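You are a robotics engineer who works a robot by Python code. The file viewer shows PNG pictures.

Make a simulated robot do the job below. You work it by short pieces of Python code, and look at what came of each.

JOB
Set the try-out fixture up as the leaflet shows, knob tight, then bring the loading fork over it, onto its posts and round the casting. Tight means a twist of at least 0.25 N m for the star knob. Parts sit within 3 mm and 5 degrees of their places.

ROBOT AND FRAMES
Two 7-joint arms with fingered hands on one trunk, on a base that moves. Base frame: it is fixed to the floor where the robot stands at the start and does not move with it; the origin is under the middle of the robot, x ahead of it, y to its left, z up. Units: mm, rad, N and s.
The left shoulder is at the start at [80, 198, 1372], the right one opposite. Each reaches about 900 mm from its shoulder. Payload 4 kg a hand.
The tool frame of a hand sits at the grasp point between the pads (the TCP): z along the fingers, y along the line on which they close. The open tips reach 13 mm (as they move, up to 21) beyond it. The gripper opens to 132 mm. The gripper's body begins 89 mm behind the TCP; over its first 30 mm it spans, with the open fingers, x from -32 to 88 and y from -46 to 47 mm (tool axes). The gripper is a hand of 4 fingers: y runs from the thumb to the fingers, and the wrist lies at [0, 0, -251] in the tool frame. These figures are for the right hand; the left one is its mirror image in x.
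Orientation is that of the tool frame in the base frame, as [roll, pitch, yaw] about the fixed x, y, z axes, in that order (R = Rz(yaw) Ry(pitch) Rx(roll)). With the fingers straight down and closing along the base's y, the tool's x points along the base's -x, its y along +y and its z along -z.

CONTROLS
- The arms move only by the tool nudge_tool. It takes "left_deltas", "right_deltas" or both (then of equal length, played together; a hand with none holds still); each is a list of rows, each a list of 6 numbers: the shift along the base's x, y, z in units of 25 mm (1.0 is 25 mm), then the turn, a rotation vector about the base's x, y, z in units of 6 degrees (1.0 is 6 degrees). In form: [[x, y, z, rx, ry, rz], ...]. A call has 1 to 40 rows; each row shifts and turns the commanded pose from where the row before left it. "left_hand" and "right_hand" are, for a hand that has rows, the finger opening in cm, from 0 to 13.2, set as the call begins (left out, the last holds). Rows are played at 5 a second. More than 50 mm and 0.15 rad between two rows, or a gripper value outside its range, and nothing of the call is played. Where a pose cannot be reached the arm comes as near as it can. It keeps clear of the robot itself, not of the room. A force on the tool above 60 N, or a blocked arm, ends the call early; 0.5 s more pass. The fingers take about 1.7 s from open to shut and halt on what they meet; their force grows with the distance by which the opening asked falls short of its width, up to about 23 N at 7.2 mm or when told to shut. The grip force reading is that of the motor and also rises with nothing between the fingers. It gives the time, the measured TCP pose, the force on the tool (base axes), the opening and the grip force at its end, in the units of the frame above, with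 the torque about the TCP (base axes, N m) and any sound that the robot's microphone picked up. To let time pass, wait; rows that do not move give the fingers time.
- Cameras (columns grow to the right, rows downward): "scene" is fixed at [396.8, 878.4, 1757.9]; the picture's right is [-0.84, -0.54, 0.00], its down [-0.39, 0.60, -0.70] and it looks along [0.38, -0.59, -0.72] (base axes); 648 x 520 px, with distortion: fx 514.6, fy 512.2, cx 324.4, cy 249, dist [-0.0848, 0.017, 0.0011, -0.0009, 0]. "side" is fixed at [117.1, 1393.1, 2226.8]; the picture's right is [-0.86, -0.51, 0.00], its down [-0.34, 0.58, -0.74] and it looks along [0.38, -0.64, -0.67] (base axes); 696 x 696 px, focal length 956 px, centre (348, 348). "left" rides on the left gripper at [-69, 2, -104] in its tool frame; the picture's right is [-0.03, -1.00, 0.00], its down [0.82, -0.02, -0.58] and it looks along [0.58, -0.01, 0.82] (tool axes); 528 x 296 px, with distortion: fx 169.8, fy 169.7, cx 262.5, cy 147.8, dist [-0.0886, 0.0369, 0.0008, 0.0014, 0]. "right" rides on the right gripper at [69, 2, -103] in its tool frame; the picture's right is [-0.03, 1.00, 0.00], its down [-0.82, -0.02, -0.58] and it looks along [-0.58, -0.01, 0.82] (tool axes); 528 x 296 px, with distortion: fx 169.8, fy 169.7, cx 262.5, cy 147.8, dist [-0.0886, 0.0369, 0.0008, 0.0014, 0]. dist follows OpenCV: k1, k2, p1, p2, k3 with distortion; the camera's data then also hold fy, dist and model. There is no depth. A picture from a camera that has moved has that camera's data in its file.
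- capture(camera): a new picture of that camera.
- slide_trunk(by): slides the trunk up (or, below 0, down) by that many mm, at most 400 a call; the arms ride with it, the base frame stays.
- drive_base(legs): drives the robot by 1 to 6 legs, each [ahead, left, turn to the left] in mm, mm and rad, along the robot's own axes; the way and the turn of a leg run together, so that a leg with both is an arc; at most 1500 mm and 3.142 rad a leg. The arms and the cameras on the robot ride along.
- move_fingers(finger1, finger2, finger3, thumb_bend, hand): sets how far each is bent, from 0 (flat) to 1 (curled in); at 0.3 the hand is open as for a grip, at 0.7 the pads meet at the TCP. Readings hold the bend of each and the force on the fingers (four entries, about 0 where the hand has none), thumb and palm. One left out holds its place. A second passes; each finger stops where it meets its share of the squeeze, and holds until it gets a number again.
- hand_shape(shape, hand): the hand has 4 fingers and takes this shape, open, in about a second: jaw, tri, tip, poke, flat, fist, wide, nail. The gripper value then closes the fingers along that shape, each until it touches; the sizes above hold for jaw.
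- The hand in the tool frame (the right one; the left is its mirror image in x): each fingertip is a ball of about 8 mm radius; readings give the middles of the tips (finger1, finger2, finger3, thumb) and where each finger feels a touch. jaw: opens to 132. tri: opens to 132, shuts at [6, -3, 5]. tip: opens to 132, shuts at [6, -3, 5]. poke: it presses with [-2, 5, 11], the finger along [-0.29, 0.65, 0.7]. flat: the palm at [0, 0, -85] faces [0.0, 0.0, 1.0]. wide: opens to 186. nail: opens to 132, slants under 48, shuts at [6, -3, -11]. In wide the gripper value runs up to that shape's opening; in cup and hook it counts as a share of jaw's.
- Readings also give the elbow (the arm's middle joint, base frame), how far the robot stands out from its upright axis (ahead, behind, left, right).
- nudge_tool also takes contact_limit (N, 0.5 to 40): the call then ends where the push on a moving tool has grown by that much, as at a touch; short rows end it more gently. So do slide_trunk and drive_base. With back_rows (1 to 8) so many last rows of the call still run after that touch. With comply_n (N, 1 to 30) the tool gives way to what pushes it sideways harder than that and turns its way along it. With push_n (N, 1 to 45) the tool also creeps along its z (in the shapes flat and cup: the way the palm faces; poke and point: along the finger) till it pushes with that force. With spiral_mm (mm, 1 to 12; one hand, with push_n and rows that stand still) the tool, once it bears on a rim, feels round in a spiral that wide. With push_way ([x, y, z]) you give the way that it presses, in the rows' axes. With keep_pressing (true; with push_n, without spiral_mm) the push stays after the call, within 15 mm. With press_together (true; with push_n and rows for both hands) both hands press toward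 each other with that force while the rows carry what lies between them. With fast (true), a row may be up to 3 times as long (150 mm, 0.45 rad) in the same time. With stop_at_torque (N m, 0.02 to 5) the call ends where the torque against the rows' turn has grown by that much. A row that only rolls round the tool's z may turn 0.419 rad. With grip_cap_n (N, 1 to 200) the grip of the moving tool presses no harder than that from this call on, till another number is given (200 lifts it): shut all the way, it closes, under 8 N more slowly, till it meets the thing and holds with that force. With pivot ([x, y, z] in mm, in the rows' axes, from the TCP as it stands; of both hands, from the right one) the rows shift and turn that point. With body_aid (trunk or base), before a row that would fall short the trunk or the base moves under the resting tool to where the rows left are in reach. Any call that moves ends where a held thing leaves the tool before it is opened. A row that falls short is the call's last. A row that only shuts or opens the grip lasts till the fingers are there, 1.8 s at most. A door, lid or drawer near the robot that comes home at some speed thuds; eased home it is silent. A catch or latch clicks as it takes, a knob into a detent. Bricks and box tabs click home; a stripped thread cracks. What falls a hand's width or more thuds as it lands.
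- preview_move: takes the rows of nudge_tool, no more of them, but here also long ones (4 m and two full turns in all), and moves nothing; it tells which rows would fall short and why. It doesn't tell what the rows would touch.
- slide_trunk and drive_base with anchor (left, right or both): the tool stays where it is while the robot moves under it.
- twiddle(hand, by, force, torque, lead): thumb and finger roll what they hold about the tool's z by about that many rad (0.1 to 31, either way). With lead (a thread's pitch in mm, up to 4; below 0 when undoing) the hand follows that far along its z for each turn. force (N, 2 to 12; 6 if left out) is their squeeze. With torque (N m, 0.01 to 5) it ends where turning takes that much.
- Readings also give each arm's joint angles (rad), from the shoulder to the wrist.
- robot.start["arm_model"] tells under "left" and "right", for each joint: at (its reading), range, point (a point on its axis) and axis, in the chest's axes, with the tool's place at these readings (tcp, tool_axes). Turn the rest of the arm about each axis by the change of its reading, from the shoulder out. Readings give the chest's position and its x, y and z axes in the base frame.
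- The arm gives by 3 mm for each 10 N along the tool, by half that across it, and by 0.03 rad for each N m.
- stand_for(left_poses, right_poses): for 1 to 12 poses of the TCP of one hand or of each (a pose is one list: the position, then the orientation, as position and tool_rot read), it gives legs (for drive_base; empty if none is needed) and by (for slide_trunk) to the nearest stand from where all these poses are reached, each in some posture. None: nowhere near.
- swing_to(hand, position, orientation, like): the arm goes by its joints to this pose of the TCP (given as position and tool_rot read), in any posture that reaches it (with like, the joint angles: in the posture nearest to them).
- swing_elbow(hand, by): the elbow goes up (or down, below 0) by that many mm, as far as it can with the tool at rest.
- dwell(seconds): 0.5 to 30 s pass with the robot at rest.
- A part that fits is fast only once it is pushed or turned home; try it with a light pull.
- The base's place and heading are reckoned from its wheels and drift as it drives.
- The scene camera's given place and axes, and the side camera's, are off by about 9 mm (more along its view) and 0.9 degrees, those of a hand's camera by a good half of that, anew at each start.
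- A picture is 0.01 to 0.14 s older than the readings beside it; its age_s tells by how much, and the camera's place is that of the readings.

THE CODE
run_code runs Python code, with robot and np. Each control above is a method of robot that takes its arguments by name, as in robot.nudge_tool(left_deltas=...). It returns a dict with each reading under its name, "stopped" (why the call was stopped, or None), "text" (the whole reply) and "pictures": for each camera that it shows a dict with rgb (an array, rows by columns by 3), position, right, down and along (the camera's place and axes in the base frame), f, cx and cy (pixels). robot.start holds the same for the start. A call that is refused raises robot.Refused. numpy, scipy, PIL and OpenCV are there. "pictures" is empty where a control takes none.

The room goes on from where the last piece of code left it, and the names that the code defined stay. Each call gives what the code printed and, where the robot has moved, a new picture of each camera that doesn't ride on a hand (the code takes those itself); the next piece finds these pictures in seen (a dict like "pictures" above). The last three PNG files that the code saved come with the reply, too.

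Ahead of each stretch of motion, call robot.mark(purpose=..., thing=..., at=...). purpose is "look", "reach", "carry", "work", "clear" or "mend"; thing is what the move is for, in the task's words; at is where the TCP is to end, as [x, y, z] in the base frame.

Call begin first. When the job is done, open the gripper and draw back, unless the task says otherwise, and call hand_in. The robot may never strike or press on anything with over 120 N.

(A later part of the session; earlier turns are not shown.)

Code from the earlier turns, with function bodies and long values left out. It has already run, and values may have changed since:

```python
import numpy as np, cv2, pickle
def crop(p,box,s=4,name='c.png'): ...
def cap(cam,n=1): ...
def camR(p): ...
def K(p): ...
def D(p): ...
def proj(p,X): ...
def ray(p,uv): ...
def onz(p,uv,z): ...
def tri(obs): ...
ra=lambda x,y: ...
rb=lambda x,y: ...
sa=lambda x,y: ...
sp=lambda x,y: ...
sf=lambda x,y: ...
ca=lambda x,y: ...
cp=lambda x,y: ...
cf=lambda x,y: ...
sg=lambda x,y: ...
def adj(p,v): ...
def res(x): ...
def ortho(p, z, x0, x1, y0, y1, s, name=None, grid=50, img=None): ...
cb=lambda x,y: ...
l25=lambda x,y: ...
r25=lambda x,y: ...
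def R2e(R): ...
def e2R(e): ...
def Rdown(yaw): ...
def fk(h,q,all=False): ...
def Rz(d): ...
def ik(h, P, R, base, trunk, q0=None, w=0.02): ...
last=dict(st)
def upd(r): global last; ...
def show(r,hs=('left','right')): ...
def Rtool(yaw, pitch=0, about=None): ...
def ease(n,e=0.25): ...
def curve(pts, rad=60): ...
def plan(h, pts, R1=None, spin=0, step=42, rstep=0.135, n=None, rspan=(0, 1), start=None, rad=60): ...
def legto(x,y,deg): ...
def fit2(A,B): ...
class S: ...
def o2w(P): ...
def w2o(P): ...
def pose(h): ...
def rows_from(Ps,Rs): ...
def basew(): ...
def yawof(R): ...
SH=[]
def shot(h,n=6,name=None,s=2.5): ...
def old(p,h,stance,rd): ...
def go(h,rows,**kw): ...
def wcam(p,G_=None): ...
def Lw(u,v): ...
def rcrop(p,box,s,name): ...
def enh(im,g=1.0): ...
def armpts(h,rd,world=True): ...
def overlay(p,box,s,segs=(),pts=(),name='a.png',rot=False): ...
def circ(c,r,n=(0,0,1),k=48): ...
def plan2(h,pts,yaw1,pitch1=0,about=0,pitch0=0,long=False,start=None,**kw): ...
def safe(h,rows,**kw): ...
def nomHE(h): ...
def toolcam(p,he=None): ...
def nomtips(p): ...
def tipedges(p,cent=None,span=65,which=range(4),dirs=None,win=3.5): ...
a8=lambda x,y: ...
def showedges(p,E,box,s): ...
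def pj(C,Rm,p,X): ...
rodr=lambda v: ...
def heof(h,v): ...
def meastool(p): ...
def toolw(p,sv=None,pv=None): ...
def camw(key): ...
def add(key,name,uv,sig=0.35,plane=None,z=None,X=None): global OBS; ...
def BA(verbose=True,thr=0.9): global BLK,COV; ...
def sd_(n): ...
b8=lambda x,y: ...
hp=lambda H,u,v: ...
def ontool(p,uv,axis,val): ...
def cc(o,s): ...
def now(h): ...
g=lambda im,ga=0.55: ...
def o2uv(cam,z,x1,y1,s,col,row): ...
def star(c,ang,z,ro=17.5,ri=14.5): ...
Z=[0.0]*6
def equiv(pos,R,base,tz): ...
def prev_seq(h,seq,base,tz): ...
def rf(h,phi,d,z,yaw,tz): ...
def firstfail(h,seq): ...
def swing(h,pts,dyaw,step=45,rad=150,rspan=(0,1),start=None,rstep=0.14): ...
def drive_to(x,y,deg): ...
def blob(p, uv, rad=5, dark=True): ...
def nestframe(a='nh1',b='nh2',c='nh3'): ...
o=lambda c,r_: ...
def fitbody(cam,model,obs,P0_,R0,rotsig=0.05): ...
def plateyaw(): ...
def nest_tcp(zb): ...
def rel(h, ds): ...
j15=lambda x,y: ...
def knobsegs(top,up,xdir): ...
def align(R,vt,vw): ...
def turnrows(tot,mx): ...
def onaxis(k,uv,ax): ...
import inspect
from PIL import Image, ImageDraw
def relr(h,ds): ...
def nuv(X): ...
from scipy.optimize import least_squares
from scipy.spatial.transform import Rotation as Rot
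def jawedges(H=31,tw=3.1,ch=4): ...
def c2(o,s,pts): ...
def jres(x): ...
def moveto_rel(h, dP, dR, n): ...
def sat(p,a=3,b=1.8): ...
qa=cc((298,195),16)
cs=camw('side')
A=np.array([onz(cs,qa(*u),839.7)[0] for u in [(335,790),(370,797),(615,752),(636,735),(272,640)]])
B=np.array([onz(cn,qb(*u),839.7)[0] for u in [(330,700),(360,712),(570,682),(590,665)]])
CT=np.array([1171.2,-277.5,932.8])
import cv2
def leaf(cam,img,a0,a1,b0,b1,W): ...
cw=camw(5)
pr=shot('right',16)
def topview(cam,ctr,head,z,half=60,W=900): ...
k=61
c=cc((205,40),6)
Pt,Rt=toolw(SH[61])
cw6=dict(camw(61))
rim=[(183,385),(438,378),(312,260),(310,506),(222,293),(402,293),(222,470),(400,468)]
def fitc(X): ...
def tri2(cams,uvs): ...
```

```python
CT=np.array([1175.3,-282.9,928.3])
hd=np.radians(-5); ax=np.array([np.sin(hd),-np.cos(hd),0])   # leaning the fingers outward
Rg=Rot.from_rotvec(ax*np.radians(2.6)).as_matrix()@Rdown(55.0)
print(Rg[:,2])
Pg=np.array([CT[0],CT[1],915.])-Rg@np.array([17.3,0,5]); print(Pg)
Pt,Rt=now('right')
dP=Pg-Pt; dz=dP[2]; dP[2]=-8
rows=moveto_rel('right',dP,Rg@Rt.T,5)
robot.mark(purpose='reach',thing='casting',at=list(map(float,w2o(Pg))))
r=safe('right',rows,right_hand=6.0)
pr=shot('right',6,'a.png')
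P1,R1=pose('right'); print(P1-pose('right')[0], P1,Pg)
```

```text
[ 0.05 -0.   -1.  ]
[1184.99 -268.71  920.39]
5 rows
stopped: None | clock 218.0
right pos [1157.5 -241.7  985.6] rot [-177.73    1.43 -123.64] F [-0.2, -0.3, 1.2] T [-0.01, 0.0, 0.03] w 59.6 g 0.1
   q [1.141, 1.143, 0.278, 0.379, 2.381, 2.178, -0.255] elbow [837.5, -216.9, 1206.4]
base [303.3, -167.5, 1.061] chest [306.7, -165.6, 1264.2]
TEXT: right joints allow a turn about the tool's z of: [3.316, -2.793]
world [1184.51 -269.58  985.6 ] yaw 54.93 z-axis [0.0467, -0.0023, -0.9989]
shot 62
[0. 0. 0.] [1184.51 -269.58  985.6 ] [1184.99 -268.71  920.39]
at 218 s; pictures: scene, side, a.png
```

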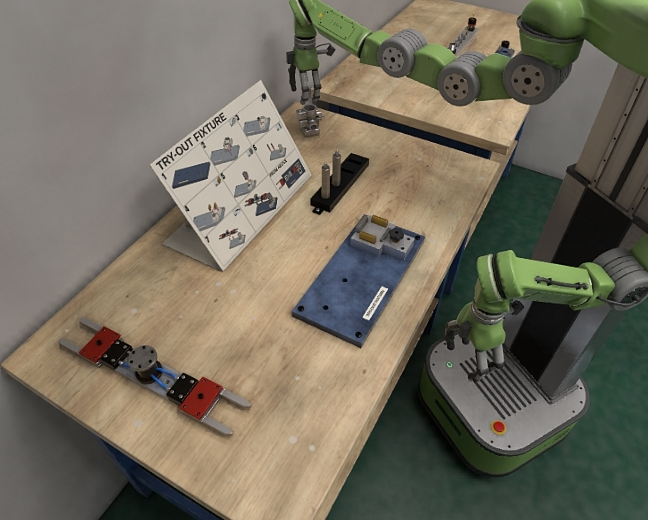

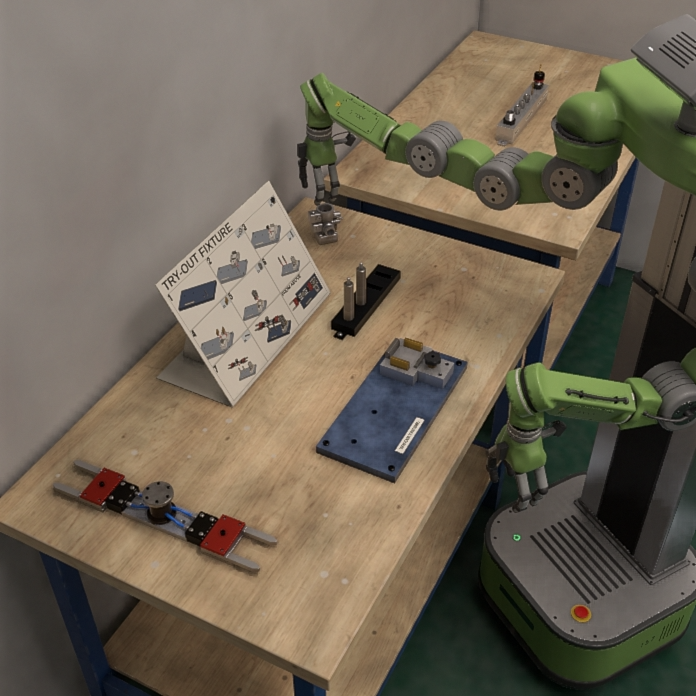

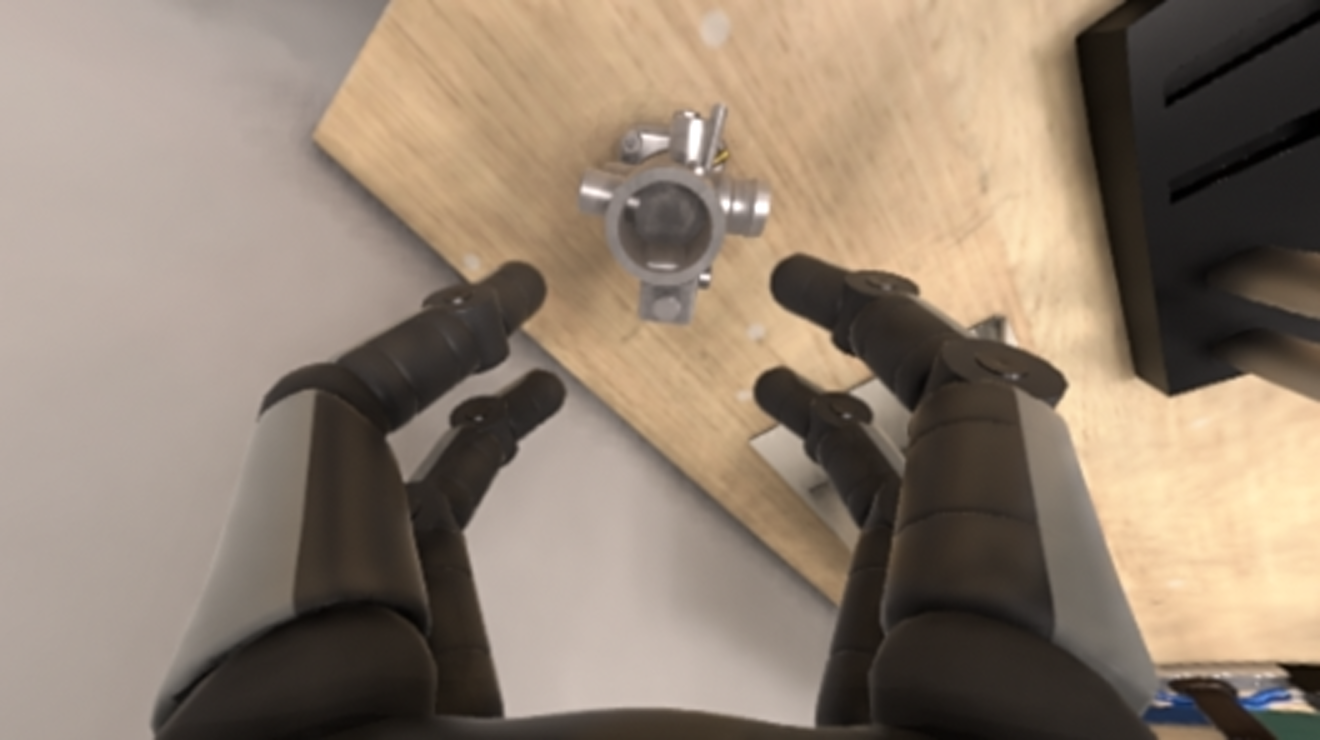

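```python
cw7=camw(62); X=onz(cw7,l25(666,226),928.3)[0]; Pt,Rt=toolw(SH[62]); Xb=onz(cw7,[l25(639,320),l25(690,323)],923.5)
Pn=Pt.copy(); Pn[2]=920.4
print(X,Rt.T@(X-Pn),[(Rt.T@(x-Pn)).round(1) for x in Xb])
e=Rt.T@(np.array([X[0],X[1],915.])-Pn)
if abs(e[1])<3 and abs(e[0]-17.5)<2.5:
    r=robot.slide_trunk(by=float(920.4-Pt[2]),contact_limit=5); upd(r); print(r['stopped'],pose('right')[0],last['chest position'],last['right_contact_force'])
    pr=shot('right',8,'a.png'); crop(pr,(185,45,345,200),6,'b.png')
```

```text
[1174.03 -283.24  928.3 ] [17.48  0.19 -8.35] [array([-25. , -11.9,  -2. ]), array([-26.3,  10.3,  -2.9])]
None [1183.62 -269.06  920.6 ] [305.6, -163.9, 1201.6] [0.6, 0.8, 0.5]
shot 63
at 223 s; pictures: scene, side, a.png, b.png
```

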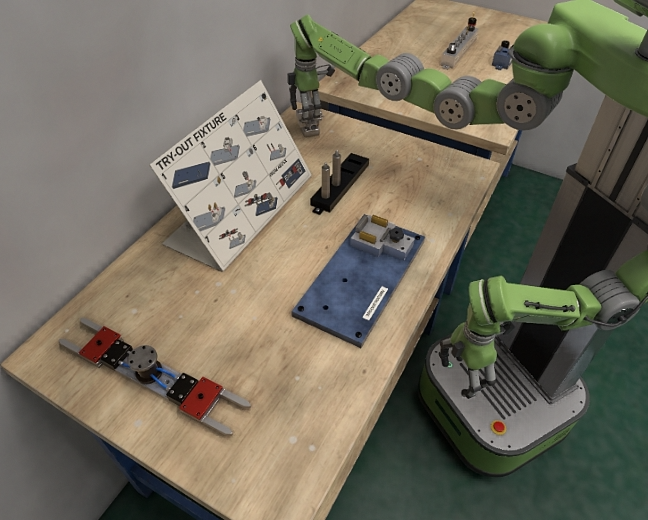

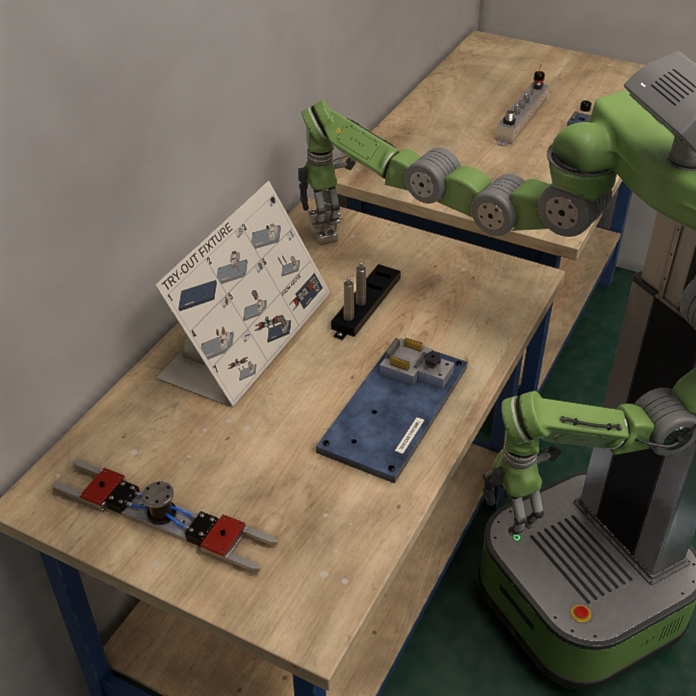

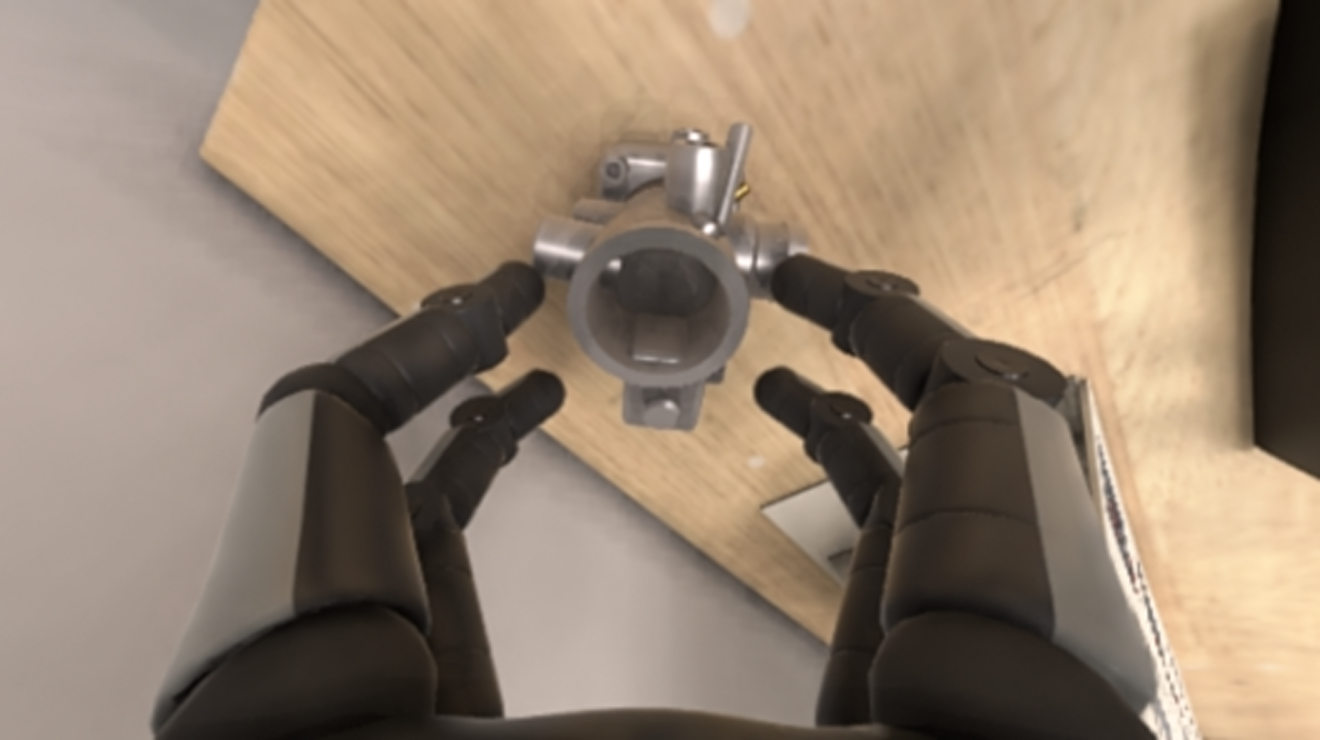

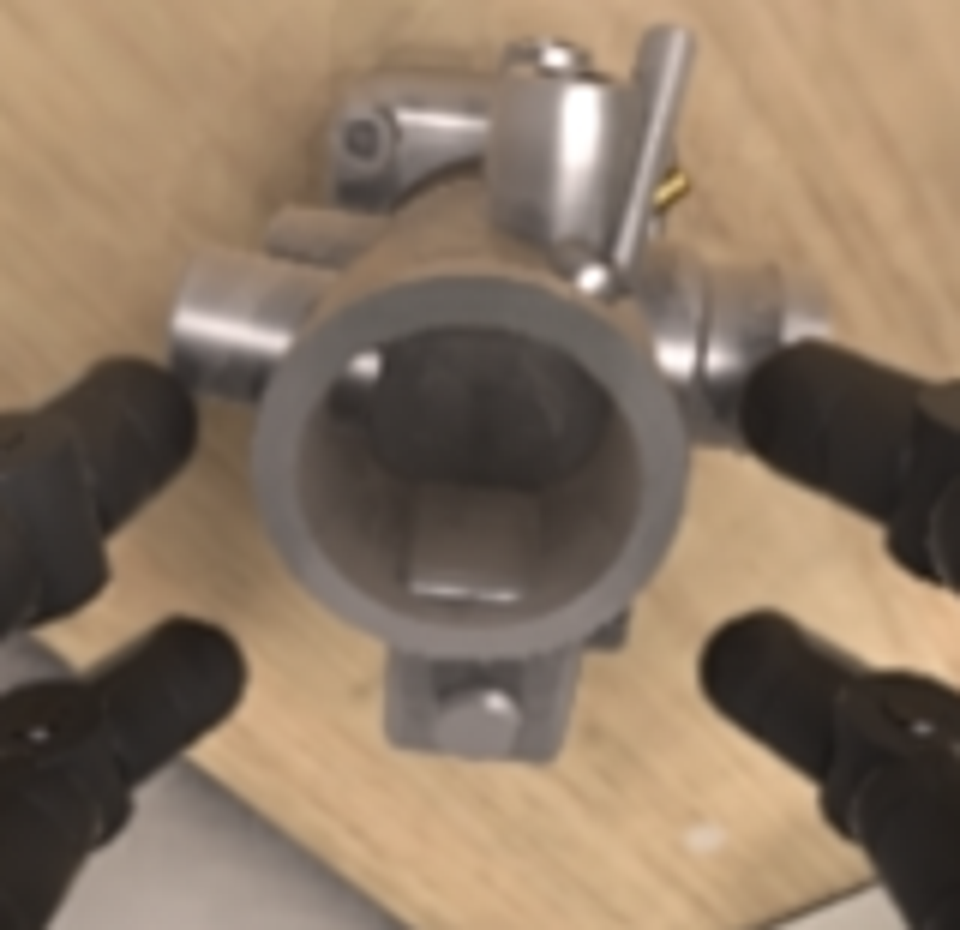

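```python
c=cc((185,45),6)
Pt,Rt=toolw(SH[63]); cw8=camw(63)
rim=[(252,465),(692,455),(470,277),(480,661),(316,328),(628,322),(322,603),(632,595)]
for zz in (927,928.3,930):
    X=onz(cw8,[c(*u) for u in rim],zz); ce,ra=fitc(X); print(zz,ce,ra,Rt.T@(np.r_[ce,915]-Pt))
for nm,a,b in [('blkL',(388,748),(639,320)),('blkR',(558,761),(690,323)),('ball',(594,280),(697,171)),('lever',(668,30),(721,104)),('screw',(362,137),(630,142)),('circ',(478,722),(667,306))]:
    X,e=tri2([cw8,camw(62)],[c(*a),l25(*b)]); print(nm,X.round(1),round(e,1),(Rt.T@(X-Pt)).round(1))
REF63=(Pt,Rt)
r=go('right',[Z]*9,right_hand=0,grip_cap_n=200)
print(last['right_finger forces'],last['right_fingertips'],last['right_touch'])
pr=shot('right',8,'a.png'); crop(pr,(185,45,345,200),6,'b.png')
```

```text
927 [1175.3  -281.22] 22.526875551051653 [15.65  0.88  5.86]
928.3 [1174.81 -281.77] 22.20838196145471 [16.38  0.96  5.84]
930 [1174.18 -282.5 ] 21.791890344285548 [17.34  1.06  5.81]
blkL [1208.1 -255.3  923.9] 0.3 [-24.6 -11.4  -1.5]
blkR [1190.4 -242.4  925.3] 0.3 [-25.1  10.5  -3.8]
ball [1154.  -291.9  925.2] 0.5 [36.4 11.7 -5.4]
lever [1136.6 -303.   907. ] 0.2 [56.  20.3 12.1]
screw [1179.  -309.8  857.5] 0.4 [ 38.3 -16.2  63.5]
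circ [1192.5 -256.4  929.4] 0.2 [-14.9   0.6  -7.8]
stopped: None | clock 225.4
right pos [1157.7 -241.7  919.9] rot [-177.56    1.26 -123.53] F [0.0, 0.5, 0.5] T [-0.06, -0.04, 0.0] w 39.1 g 16.4
   q [1.141, 1.141, 0.271, 0.384, 2.382, 2.169, -0.25] elbow [839.4, -216.3, 1140.8]
base [303.3, -167.5, 1.061] chest [305.6, -164.0, 1201.6]
TEXT: right joints allow a turn about the tool's z of: [3.316, -2.793]
world [1184.71 -269.59  919.9 ] yaw 55.04 z-axis [0.0475, -0.0064, -0.9989]
[15.4, 15.1, 14.4, 0.1, 16.2, 0.0] [[17.8, 27.2, 5.4], [-18.1, 19.6, 4.8], [-17.5, -18.6, 5.2], [18.9, -31.7, 5.1]] [[16.1, 22.3, 5.1], [-16.8, 14.5, 4.4], [-18.6, -13.5, 3.3], [22.2, -34.3, 13.0]]
shot 64
at 225 s; pictures: scene, side, a.png, b.png
```

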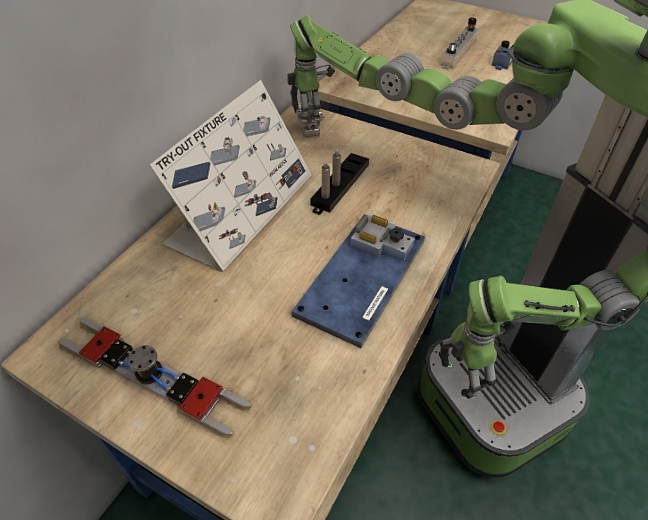

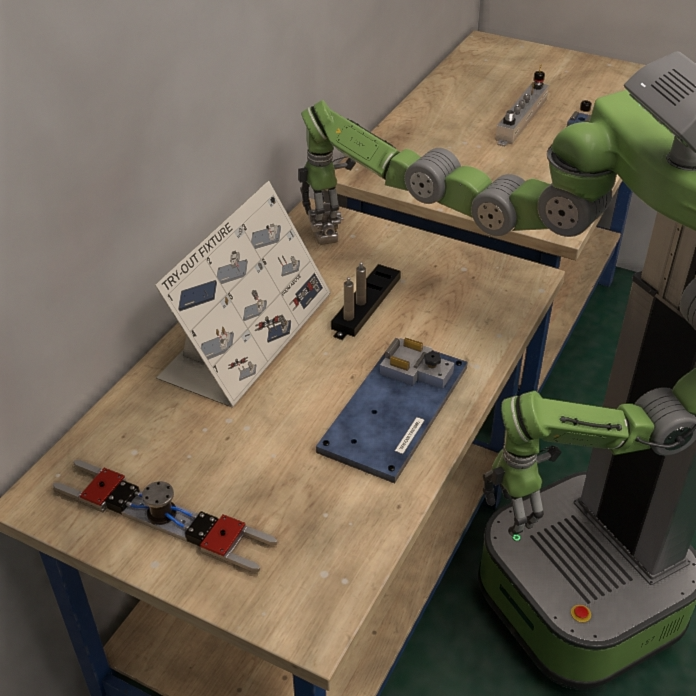

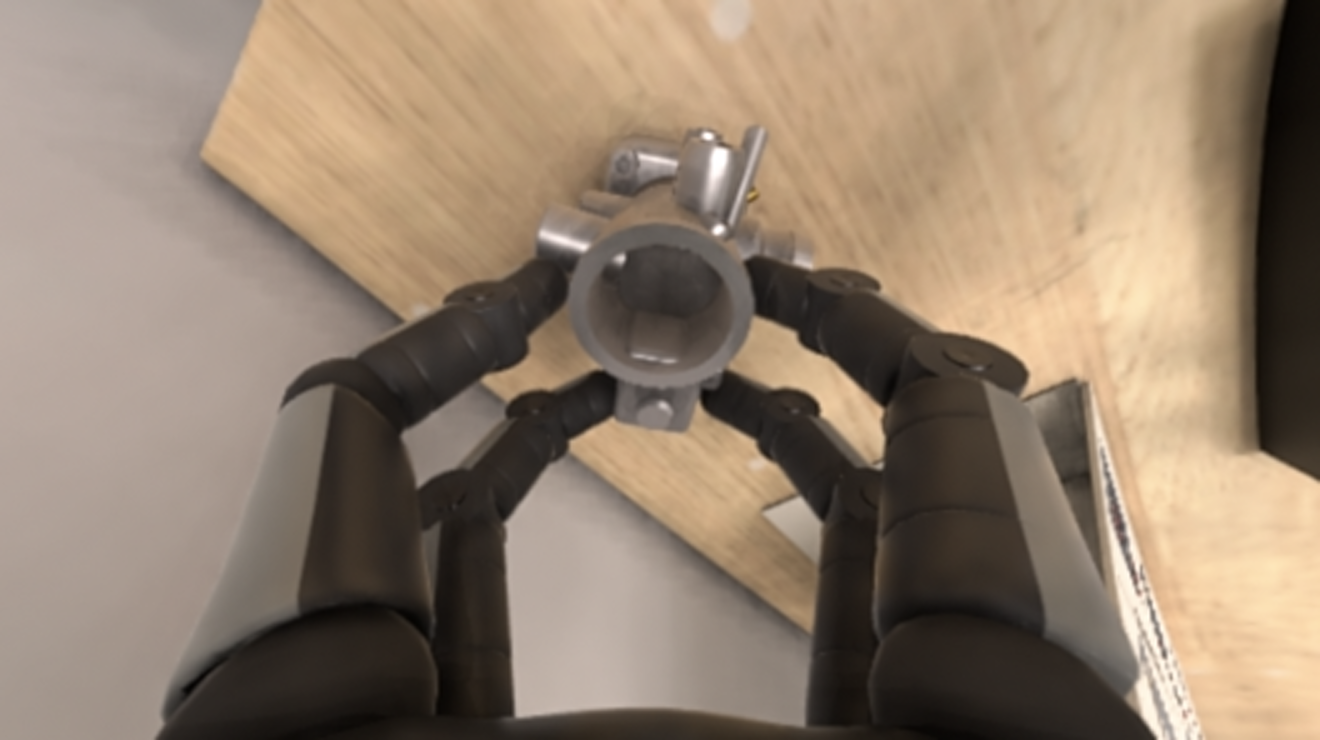

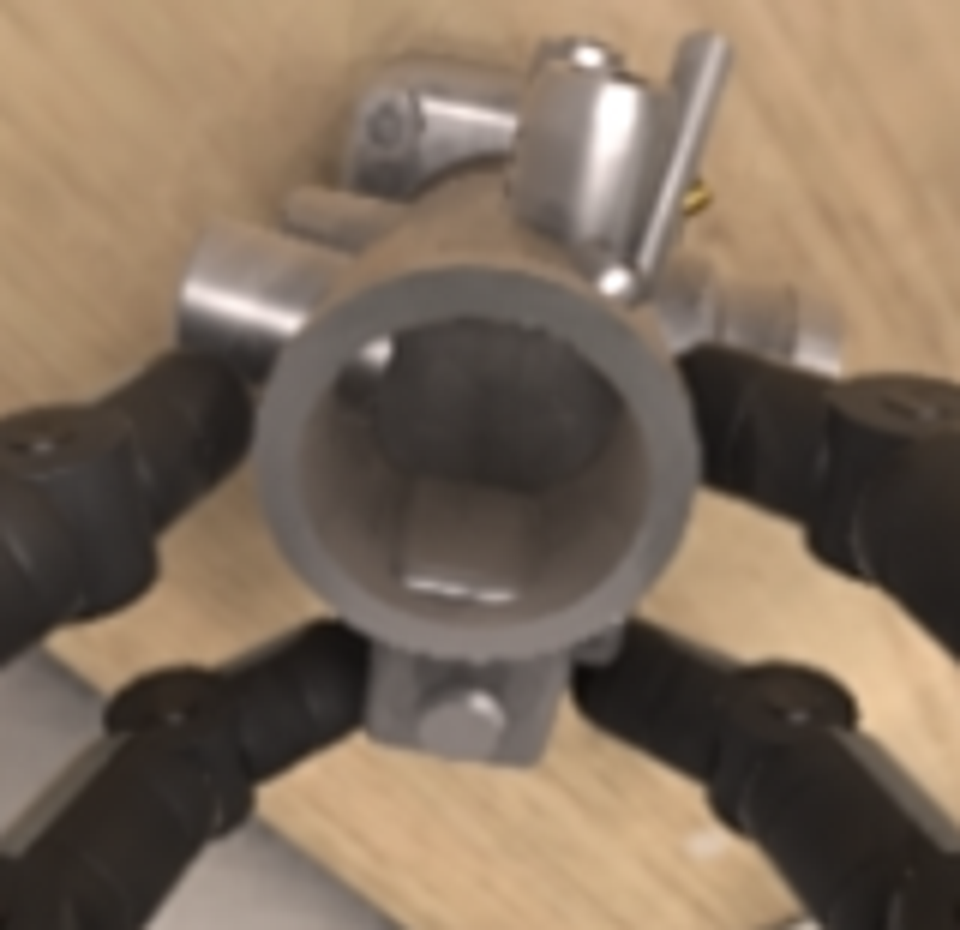

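```python
crop(SH[62],(215,30,325,140),8,'a.png'); crop(SH[61],(215,45,325,155),8,'b.png')
for nm,a,b in [('boss n',(198,250),(586,168)),('boss f',(172,388),(580,208)),('boss hl',(178,320),(582,189))]:
    X,e=tri2([cw8,camw(62)],[c(*a),l25(*b)]); print(nm,X.round(1),round(e,1),(REF63[1].T@(X-REF63[0])).round(1))
crop(cap('side',10),(298,185,352,250),14,'c.png')
print(r['text'])
```

```text
boss n [1192.  -314.7  901.6] 0.4 [ 33.8 -31.5  20.1]
boss f [1201.2 -305.4  912.2] 0.1 [ 20.6 -34.    9.9]
boss hl [1197.1 -310.2  907.5] 0.0 [ 27.  -33.3  14.5]
clock: 225.4
left_position: [400.6, 260.1, 797.3]
left_tool_rot: [-3.139, 0.001, 0.984]
left_contact_force: [-0.1, 1.0, 0.1]
left_mean force: [-0.03, -0.04, -0.01]
left_ft_torque: [0.0, 0.04, -0.02]
left_grip_width: 60.9
left_grasp_force: 0.0
left_shape: tip
left_bend: [0.52, 0.52, 0.52, 0.52]
left_finger forces: [0.1, 0.1, 0.1, 0.0, 0.1, 0.0]
left_fingertips: [[-17.9, 38.0, 4.9], [17.5, 37.7, 5.2], [17.8, -37.8, 6.0], [-18.0, -38.6, 5.3]]
left_joint angles: [-0.218, -0.518, 1.229, 1.297, 2.011, 2.681, 0.579]
left_elbow: [201.6, 40.8, 948.8]
right_position: [1157.7, -241.7, 919.9]
right_tool_rot: [-3.099, 0.022, -2.156]
right_contact_force: [0.0, 0.5, 0.5]
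right_mean force: [0.51, -0.1, 0.71]
right_ft_torque: [-0.06, -0.04, 0.0]
right_grip_width: 39.1
right_grasp_force: 16.4
right_shape: jaw
right_bend: [0.59, 0.63, 0.64, 0.56]
right_finger forces: [15.4, 15.1, 14.4, 0.1, 16.2, 0.0]
right_fingertips: [[17.8, 27.2, 5.4], [-18.1, 19.6, 4.8], [-17.5, -18.6, 5.2], [18.9, -31.7, 5.1]]
right_touch: [[16.1, 22.3, 5.1], [-16.8, 14.5, 4.4], [-18.6, -13.5, 3.3], [22.2, -34.3, 13.0]]
right_joint angles: [1.141, 1.141, 0.271, 0.384, 2.382, 2.169, -0.25]
right_elbow: [839.4, -216.3, 1140.8]
right joints allow a turn about the tool's z of: [3.316, -2.793]
trunk travel left (down, up): [-610.0, 230.0]
robot x, y, heading: [303.3, -167.5, 1.061]
stands out: [480.0, 275.0, 278.0, 849.0]
chest position: [305.6, -164.0, 1201.6]
chest axes: [[0.4868, 0.8735, -0.0016], [-0.8735, 0.4868, 0.002], [0.0025, 0.0005, 1.0]]
at 225 s; pictures: a.png, b.png, c.png
```

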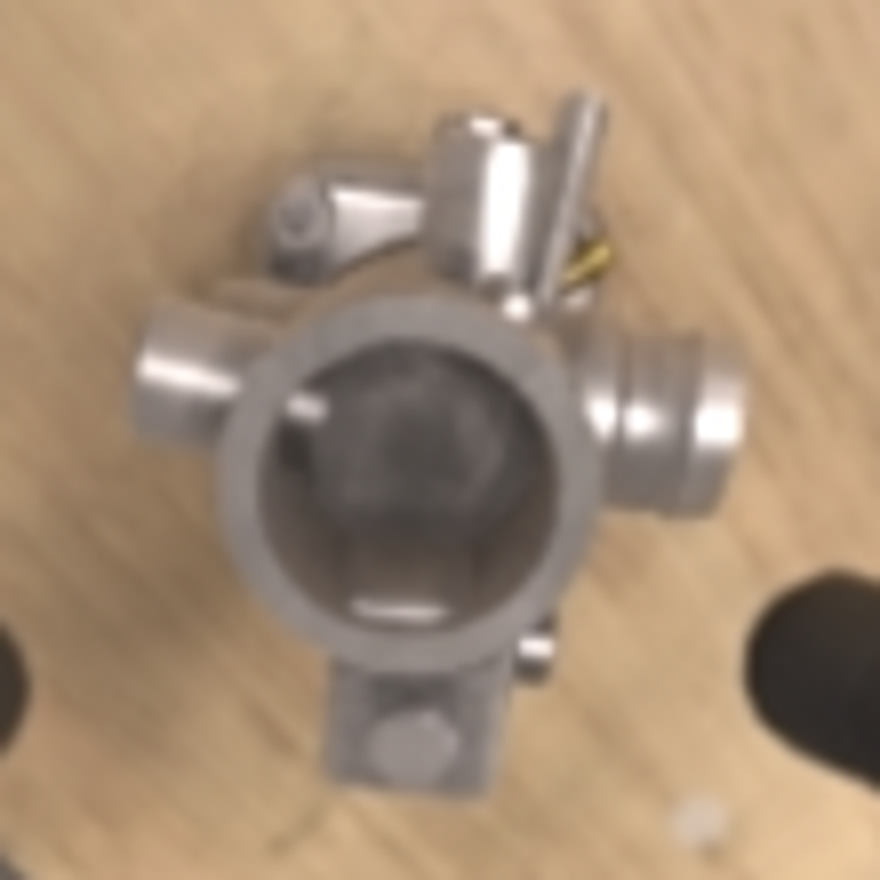

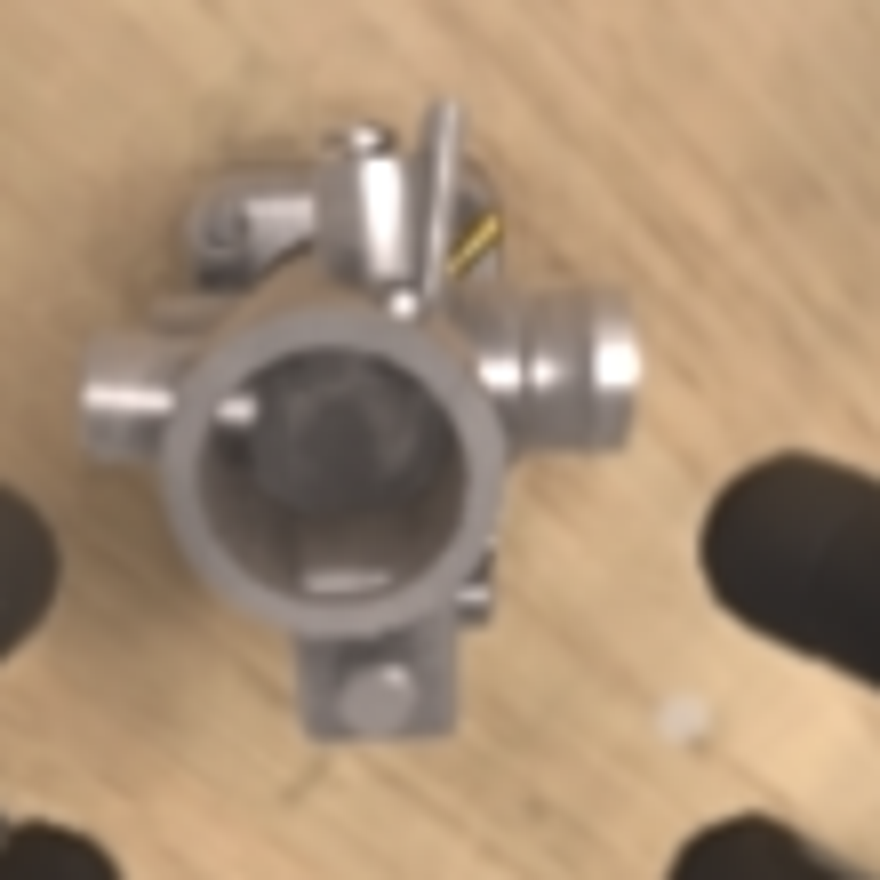

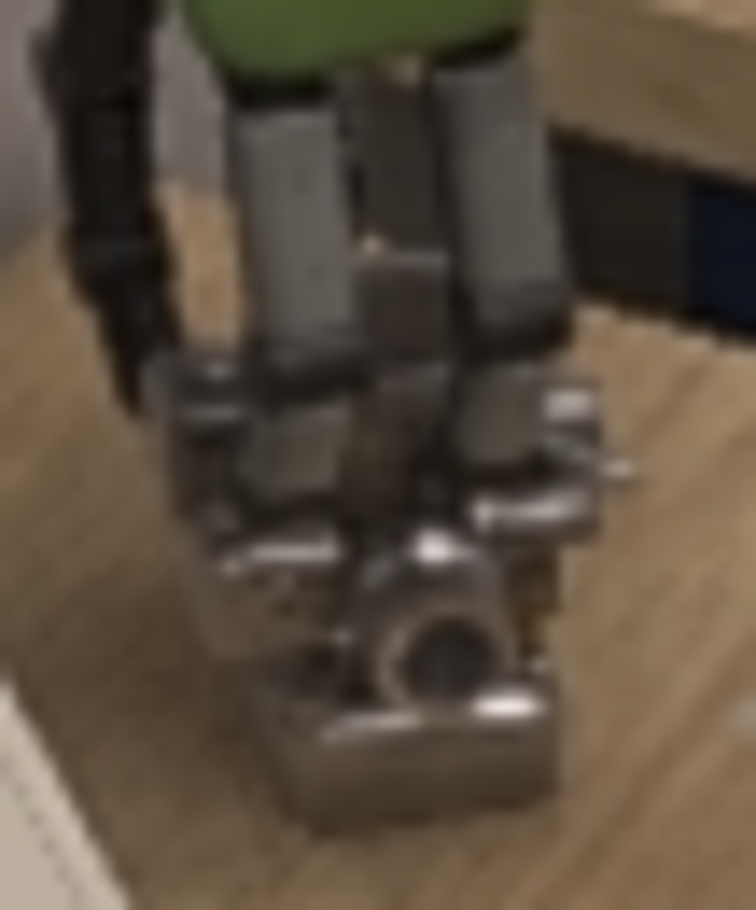

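```python
REF64=toolw(SH[64])
robot.mark(purpose='carry',thing='casting',at=list(map(float,w2o(np.array([768.,38.,968.])))))
r=robot.slide_trunk(by=12); upd(r); print(r['stopped'],pose('right')[0],last['right_contact_force'],last['right_ft_torque'])
print(last['right_finger forces'],last['right_fingertips'],last['right_touch'],last['right_grasp_force'])
pr=shot('right',8); crop(pr,(185,45,345,200),6,'b.png')
crop(cap('side',10),(298,185,352,250),14,'c.png')
```

```text
None [1185.74 -268.51  932.  ] [0.6, -0.5, -1.6] [0.01, -0.03, 0.0]
[18.0, 17.2, 16.4, 0.0, 18.7, 0.0] [[17.8, 27.2, 5.4], [-18.1, 19.6, 4.8], [-17.5, -18.6, 5.2], [18.9, -31.7, 5.1]] [[17.0, 21.8, 5.2], [-18.0, 14.4, 5.4], [-19.0, -13.5, 4.3], [22.6, -33.8, 12.4]] 22.8
shot 65
at 226 s; pictures: scene, side, b.png, c.png
```

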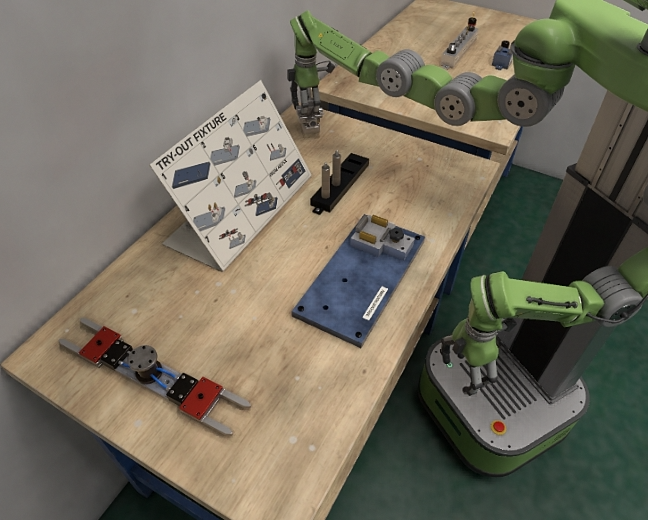

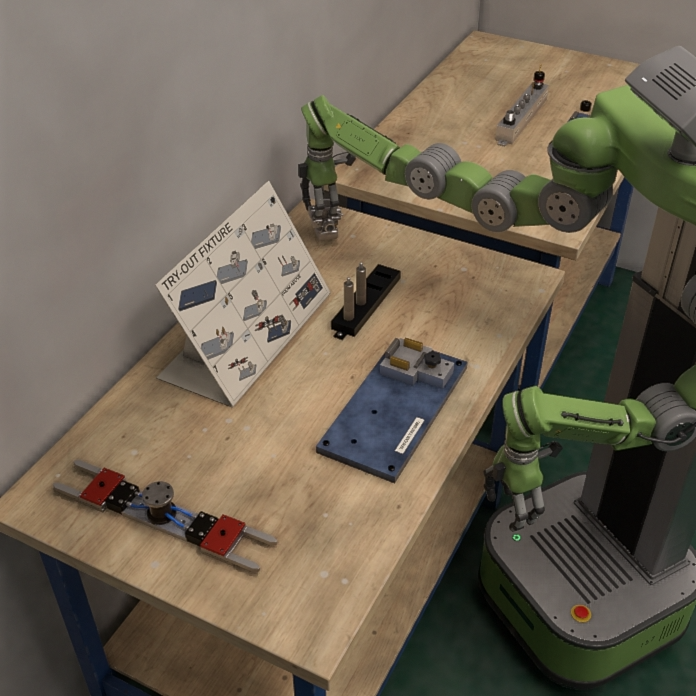

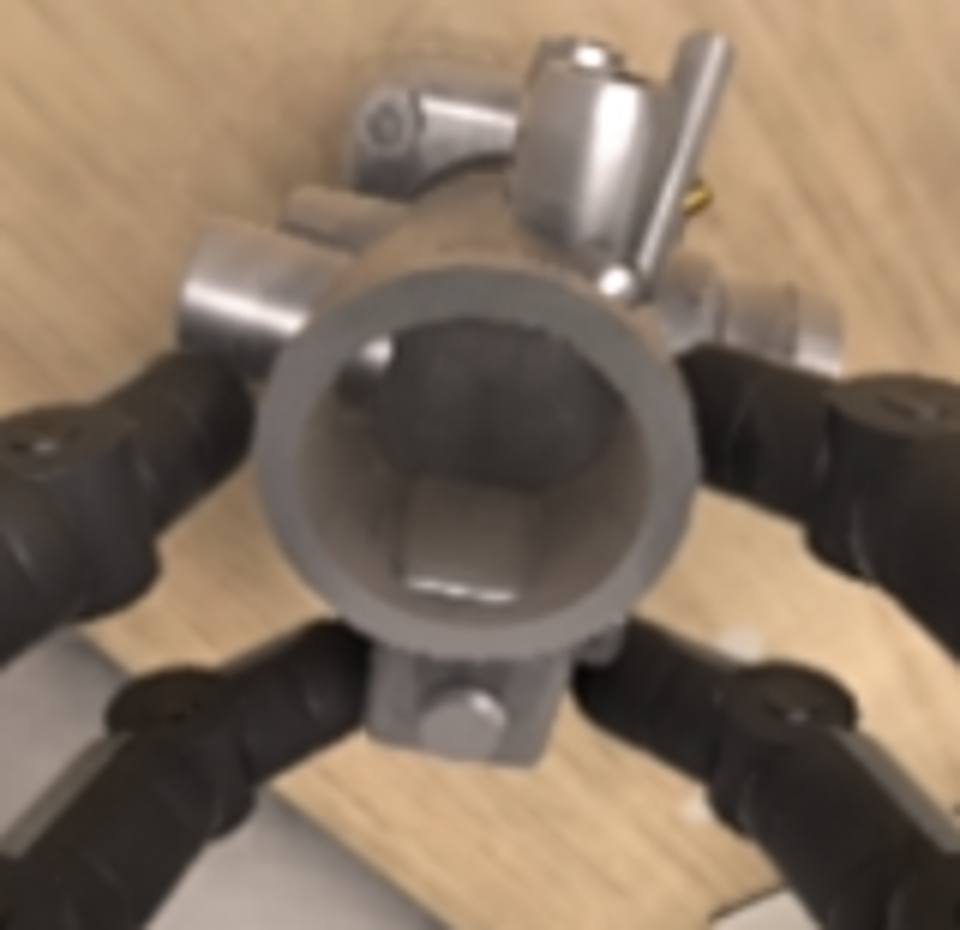

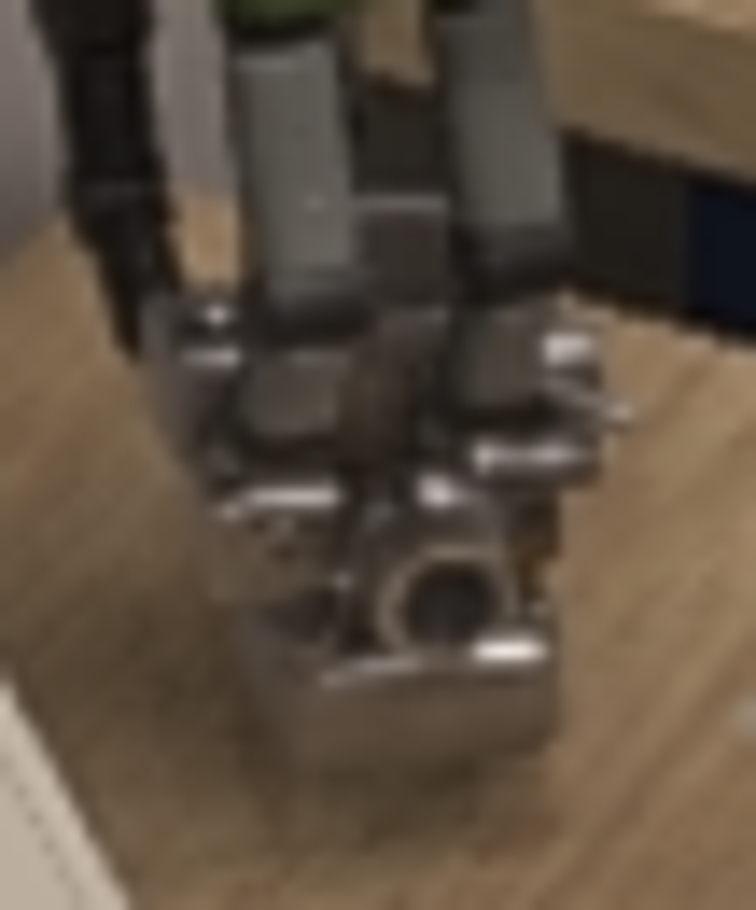

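```python
im=np.asarray(SH[63]['rgb']).astype(float)
crop(SH[63],(225,40,315,105),12,'a.png')
crop(SH[65],(225,40,315,105),12,'b.png')
cA=cc((215,30),8); cB=cc((215,45),8); c=cc((185,45),6)
cams=[camw(61),camw(62),camw(63)]
F={'ctr':[(333,470),(411,484),None],
   'ball':[(402,302),(517,305),(594,280)],
   'lever':[(444,103),(583,96),(668,30)],
   'screw':[(226,226),(299,222),(362,137)],
   'circ':[(378,698),(413,746),(478,722)],
   'blkL':[(308,742),(327,783),(388,748)],
   'blkR':[(459,738),(488,799),(558,761)],
   'brass':[(497,222),(610,248),(688,178)]}
for nm,u in F.items():
    cs_=[];us=[]
    for cam,f,uv in zip(cams,(cB,cA,c),u):
        if uv is not None: cs_.append(cam); us.append(f(*uv))
    X,e=tri2(cs_,us); print(nm,X.round(1),round(e,2))
```

```text
ctr [1173.  -284.8  933.7] 0.13
ball [1153.4 -292.8  928.8] 0.36
lever [1136.8 -303.1  906.6] 0.19
screw [1181.6 -308.6  844.1] 0.51
circ [1193.7 -255.3  927.7] 0.46
blkL [1207.5 -256.   924.9] 0.38
blkR [1191.6 -240.7  923.3] 0.43
brass [1142.7 -284.5  888.4] 0.45
at 226 s; pictures: a.png, b.png
```

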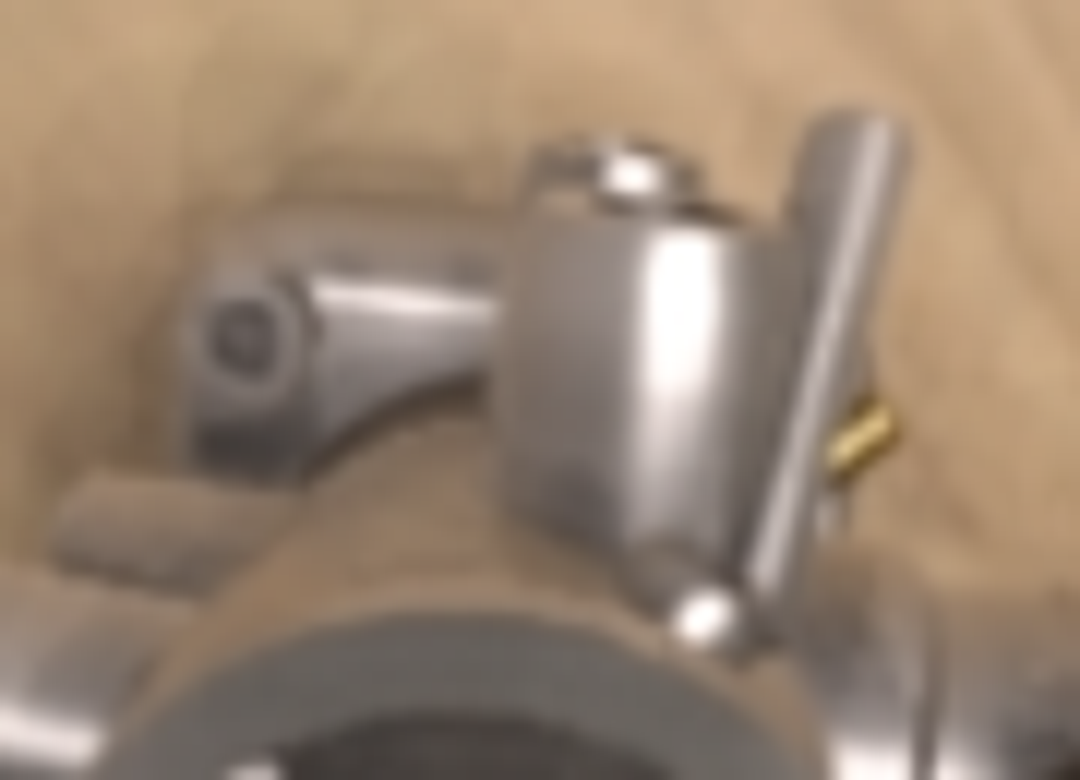

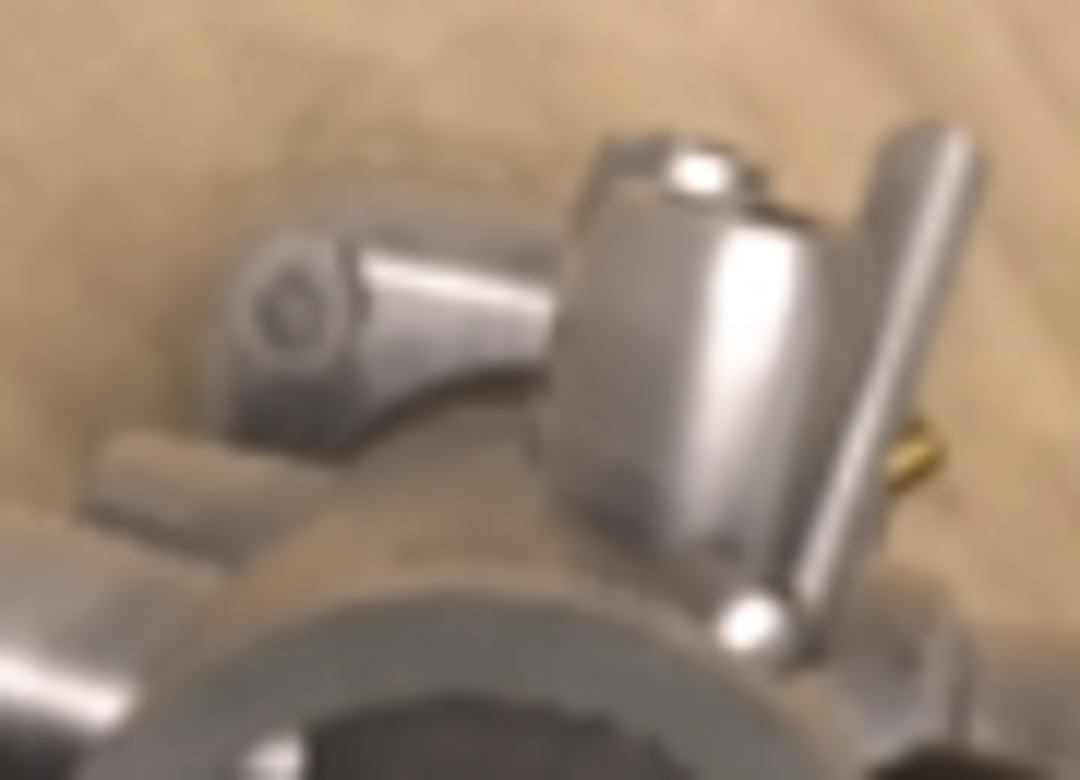

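```python
cD=cc((225,40),12); c=cc((185,45),6)
cw8=camw(63)
CC=np.array([1174.8,-281.8,839.7]); Rc=Rz(137.4)      # casting frame: x along the large port
def cf(X): return ((np.asarray(X).reshape(-1,3)-CC)@Rc).round(1)
print('foot bottom edge',cf(onz(cw8,[cD(285,203),cD(400,208),cD(505,214)],839.7)))
for zz in (856,860,864): print(zz,'foot top edge',cf(onz(cw8,[cD(330,265),cD(490,280),cD(186,340),cD(186,440),cD(240,341)],zz)).tolist())
print('side view',cf(A),cf(B))
feat={'screw':(cD(240,341),cD(290,309),863),'ball':(cD(706,620),cD(752,625),924),'lever':(cD(858,112),cD(938,122),906),'brass':(cD(888,416),cD(935,444),886),
      'circ':(c(478,722),c(461,722),928),'blkL':(c(388,748),c(366,741),924),'blkR':(c(558,761),c(535,769),924),'ctr':(c(472,468),c(478,461),928.3),'stub':(cD(55,545),cD(82,505),880)}
M={n_:(onz(cw8,a,z_)[0]-CC)@Rc for n_,(a,b,z_) in feat.items()}
cw9=camw(65); P65,R65=toolw(SH[65])
def cres(x,tilt=True):
    R_=Rot.from_rotvec([x[4],x[5],0]).as_matrix()@Rz(x[3]); P_=np.array([x[0],x[1],x[2]])
    top=np.array([0,0,80.])
    X=np.array([P_+R_@(M[n_]-top) for n_ in feat]); q=proj(cw9,X)
    return np.r_[((q-np.array([feat[n_][1] for n_ in feat]))/0.4).ravel(),(x[2]-(919.7+P65[2]-REF64[0][2]))/0.7]
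sol=least_squares(cres,[1175,-282,931,133,0,0],x_scale=[1,1,1,1,.02,.02]); print(sol.x[:4],np.degrees(sol.x[4:]),sol.fun.round(1)); print(np.sqrt(np.diag(np.linalg.inv(sol.jac.T@sol.jac)))*[1,1,1,1,57,57])
x=sol.x; Rk=Rot.from_rotvec([x[4],x[5],0]).as_matrix()@Rz(x[3]); Pk=x[:3]-Rk@np.array([0,0,80.])
Tc=(R65.T@(Pk-P65),R65.T@Rk); print(Tc)
```

```text
foot bottom edge [[-21.3  24.3   0. ]
 [-12.   24.9   0. ]
 [ -3.6  25.4   0. ]]
856 foot top edge [[-15.8, 22.8, 16.3], [-4.0, 23.2, 16.3], [-26.3, 16.4, 16.3], [-26.0, 9.0, 16.3], [-22.2, 16.7, 16.3]]
860 foot top edge [[-15.5, 23.5, 20.3], [-3.9, 23.9, 20.3], [-25.7, 17.2, 20.3], [-25.4, 10.0, 20.3], [-21.7, 17.6, 20.3]]
864 foot top edge [[-15.1, 24.2, 24.3], [-3.8, 24.5, 24.3], [-25.1, 18.1, 24.3], [-24.8, 11.1, 24.3], [-21.2, 18.4, 24.3]]
side view [[ 20.8 -23.5  -0. ]
 [ 24.2 -18.8   0. ]
 [ 23.9  21.    0. ]
 [ 20.4  25.4   0. ]
 [-21.2 -22.1   0. ]] [[ 16.9 -23.2   0. ]
 [ 22.2 -18.8   0. ]
 [ 22.6  21.2   0. ]
 [ 18.1  26.3   0. ]]
[1174.22 -282.03  932.59  133.14] [1.17 0.74] [-0.8  0.9 -0.2 -0.6  0.5  0.8  0.3 -0.6 -0.4 -0.1 -0.2  0.4  0.7 -0.6 -0.4  0.5  0.5 -0.8  0.2]
[0.12 0.14 0.28 0.19 0.25 0.28]
(array([18.6 ,  6.4 , 79.69]), array([[-0.21,  0.98, -0.01],
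       [ 0.98,  0.2 , -0.06],
       [-0.06, -0.03, -1.  ]]))
at 226 s; pictures: none, as the robot has not moved
```

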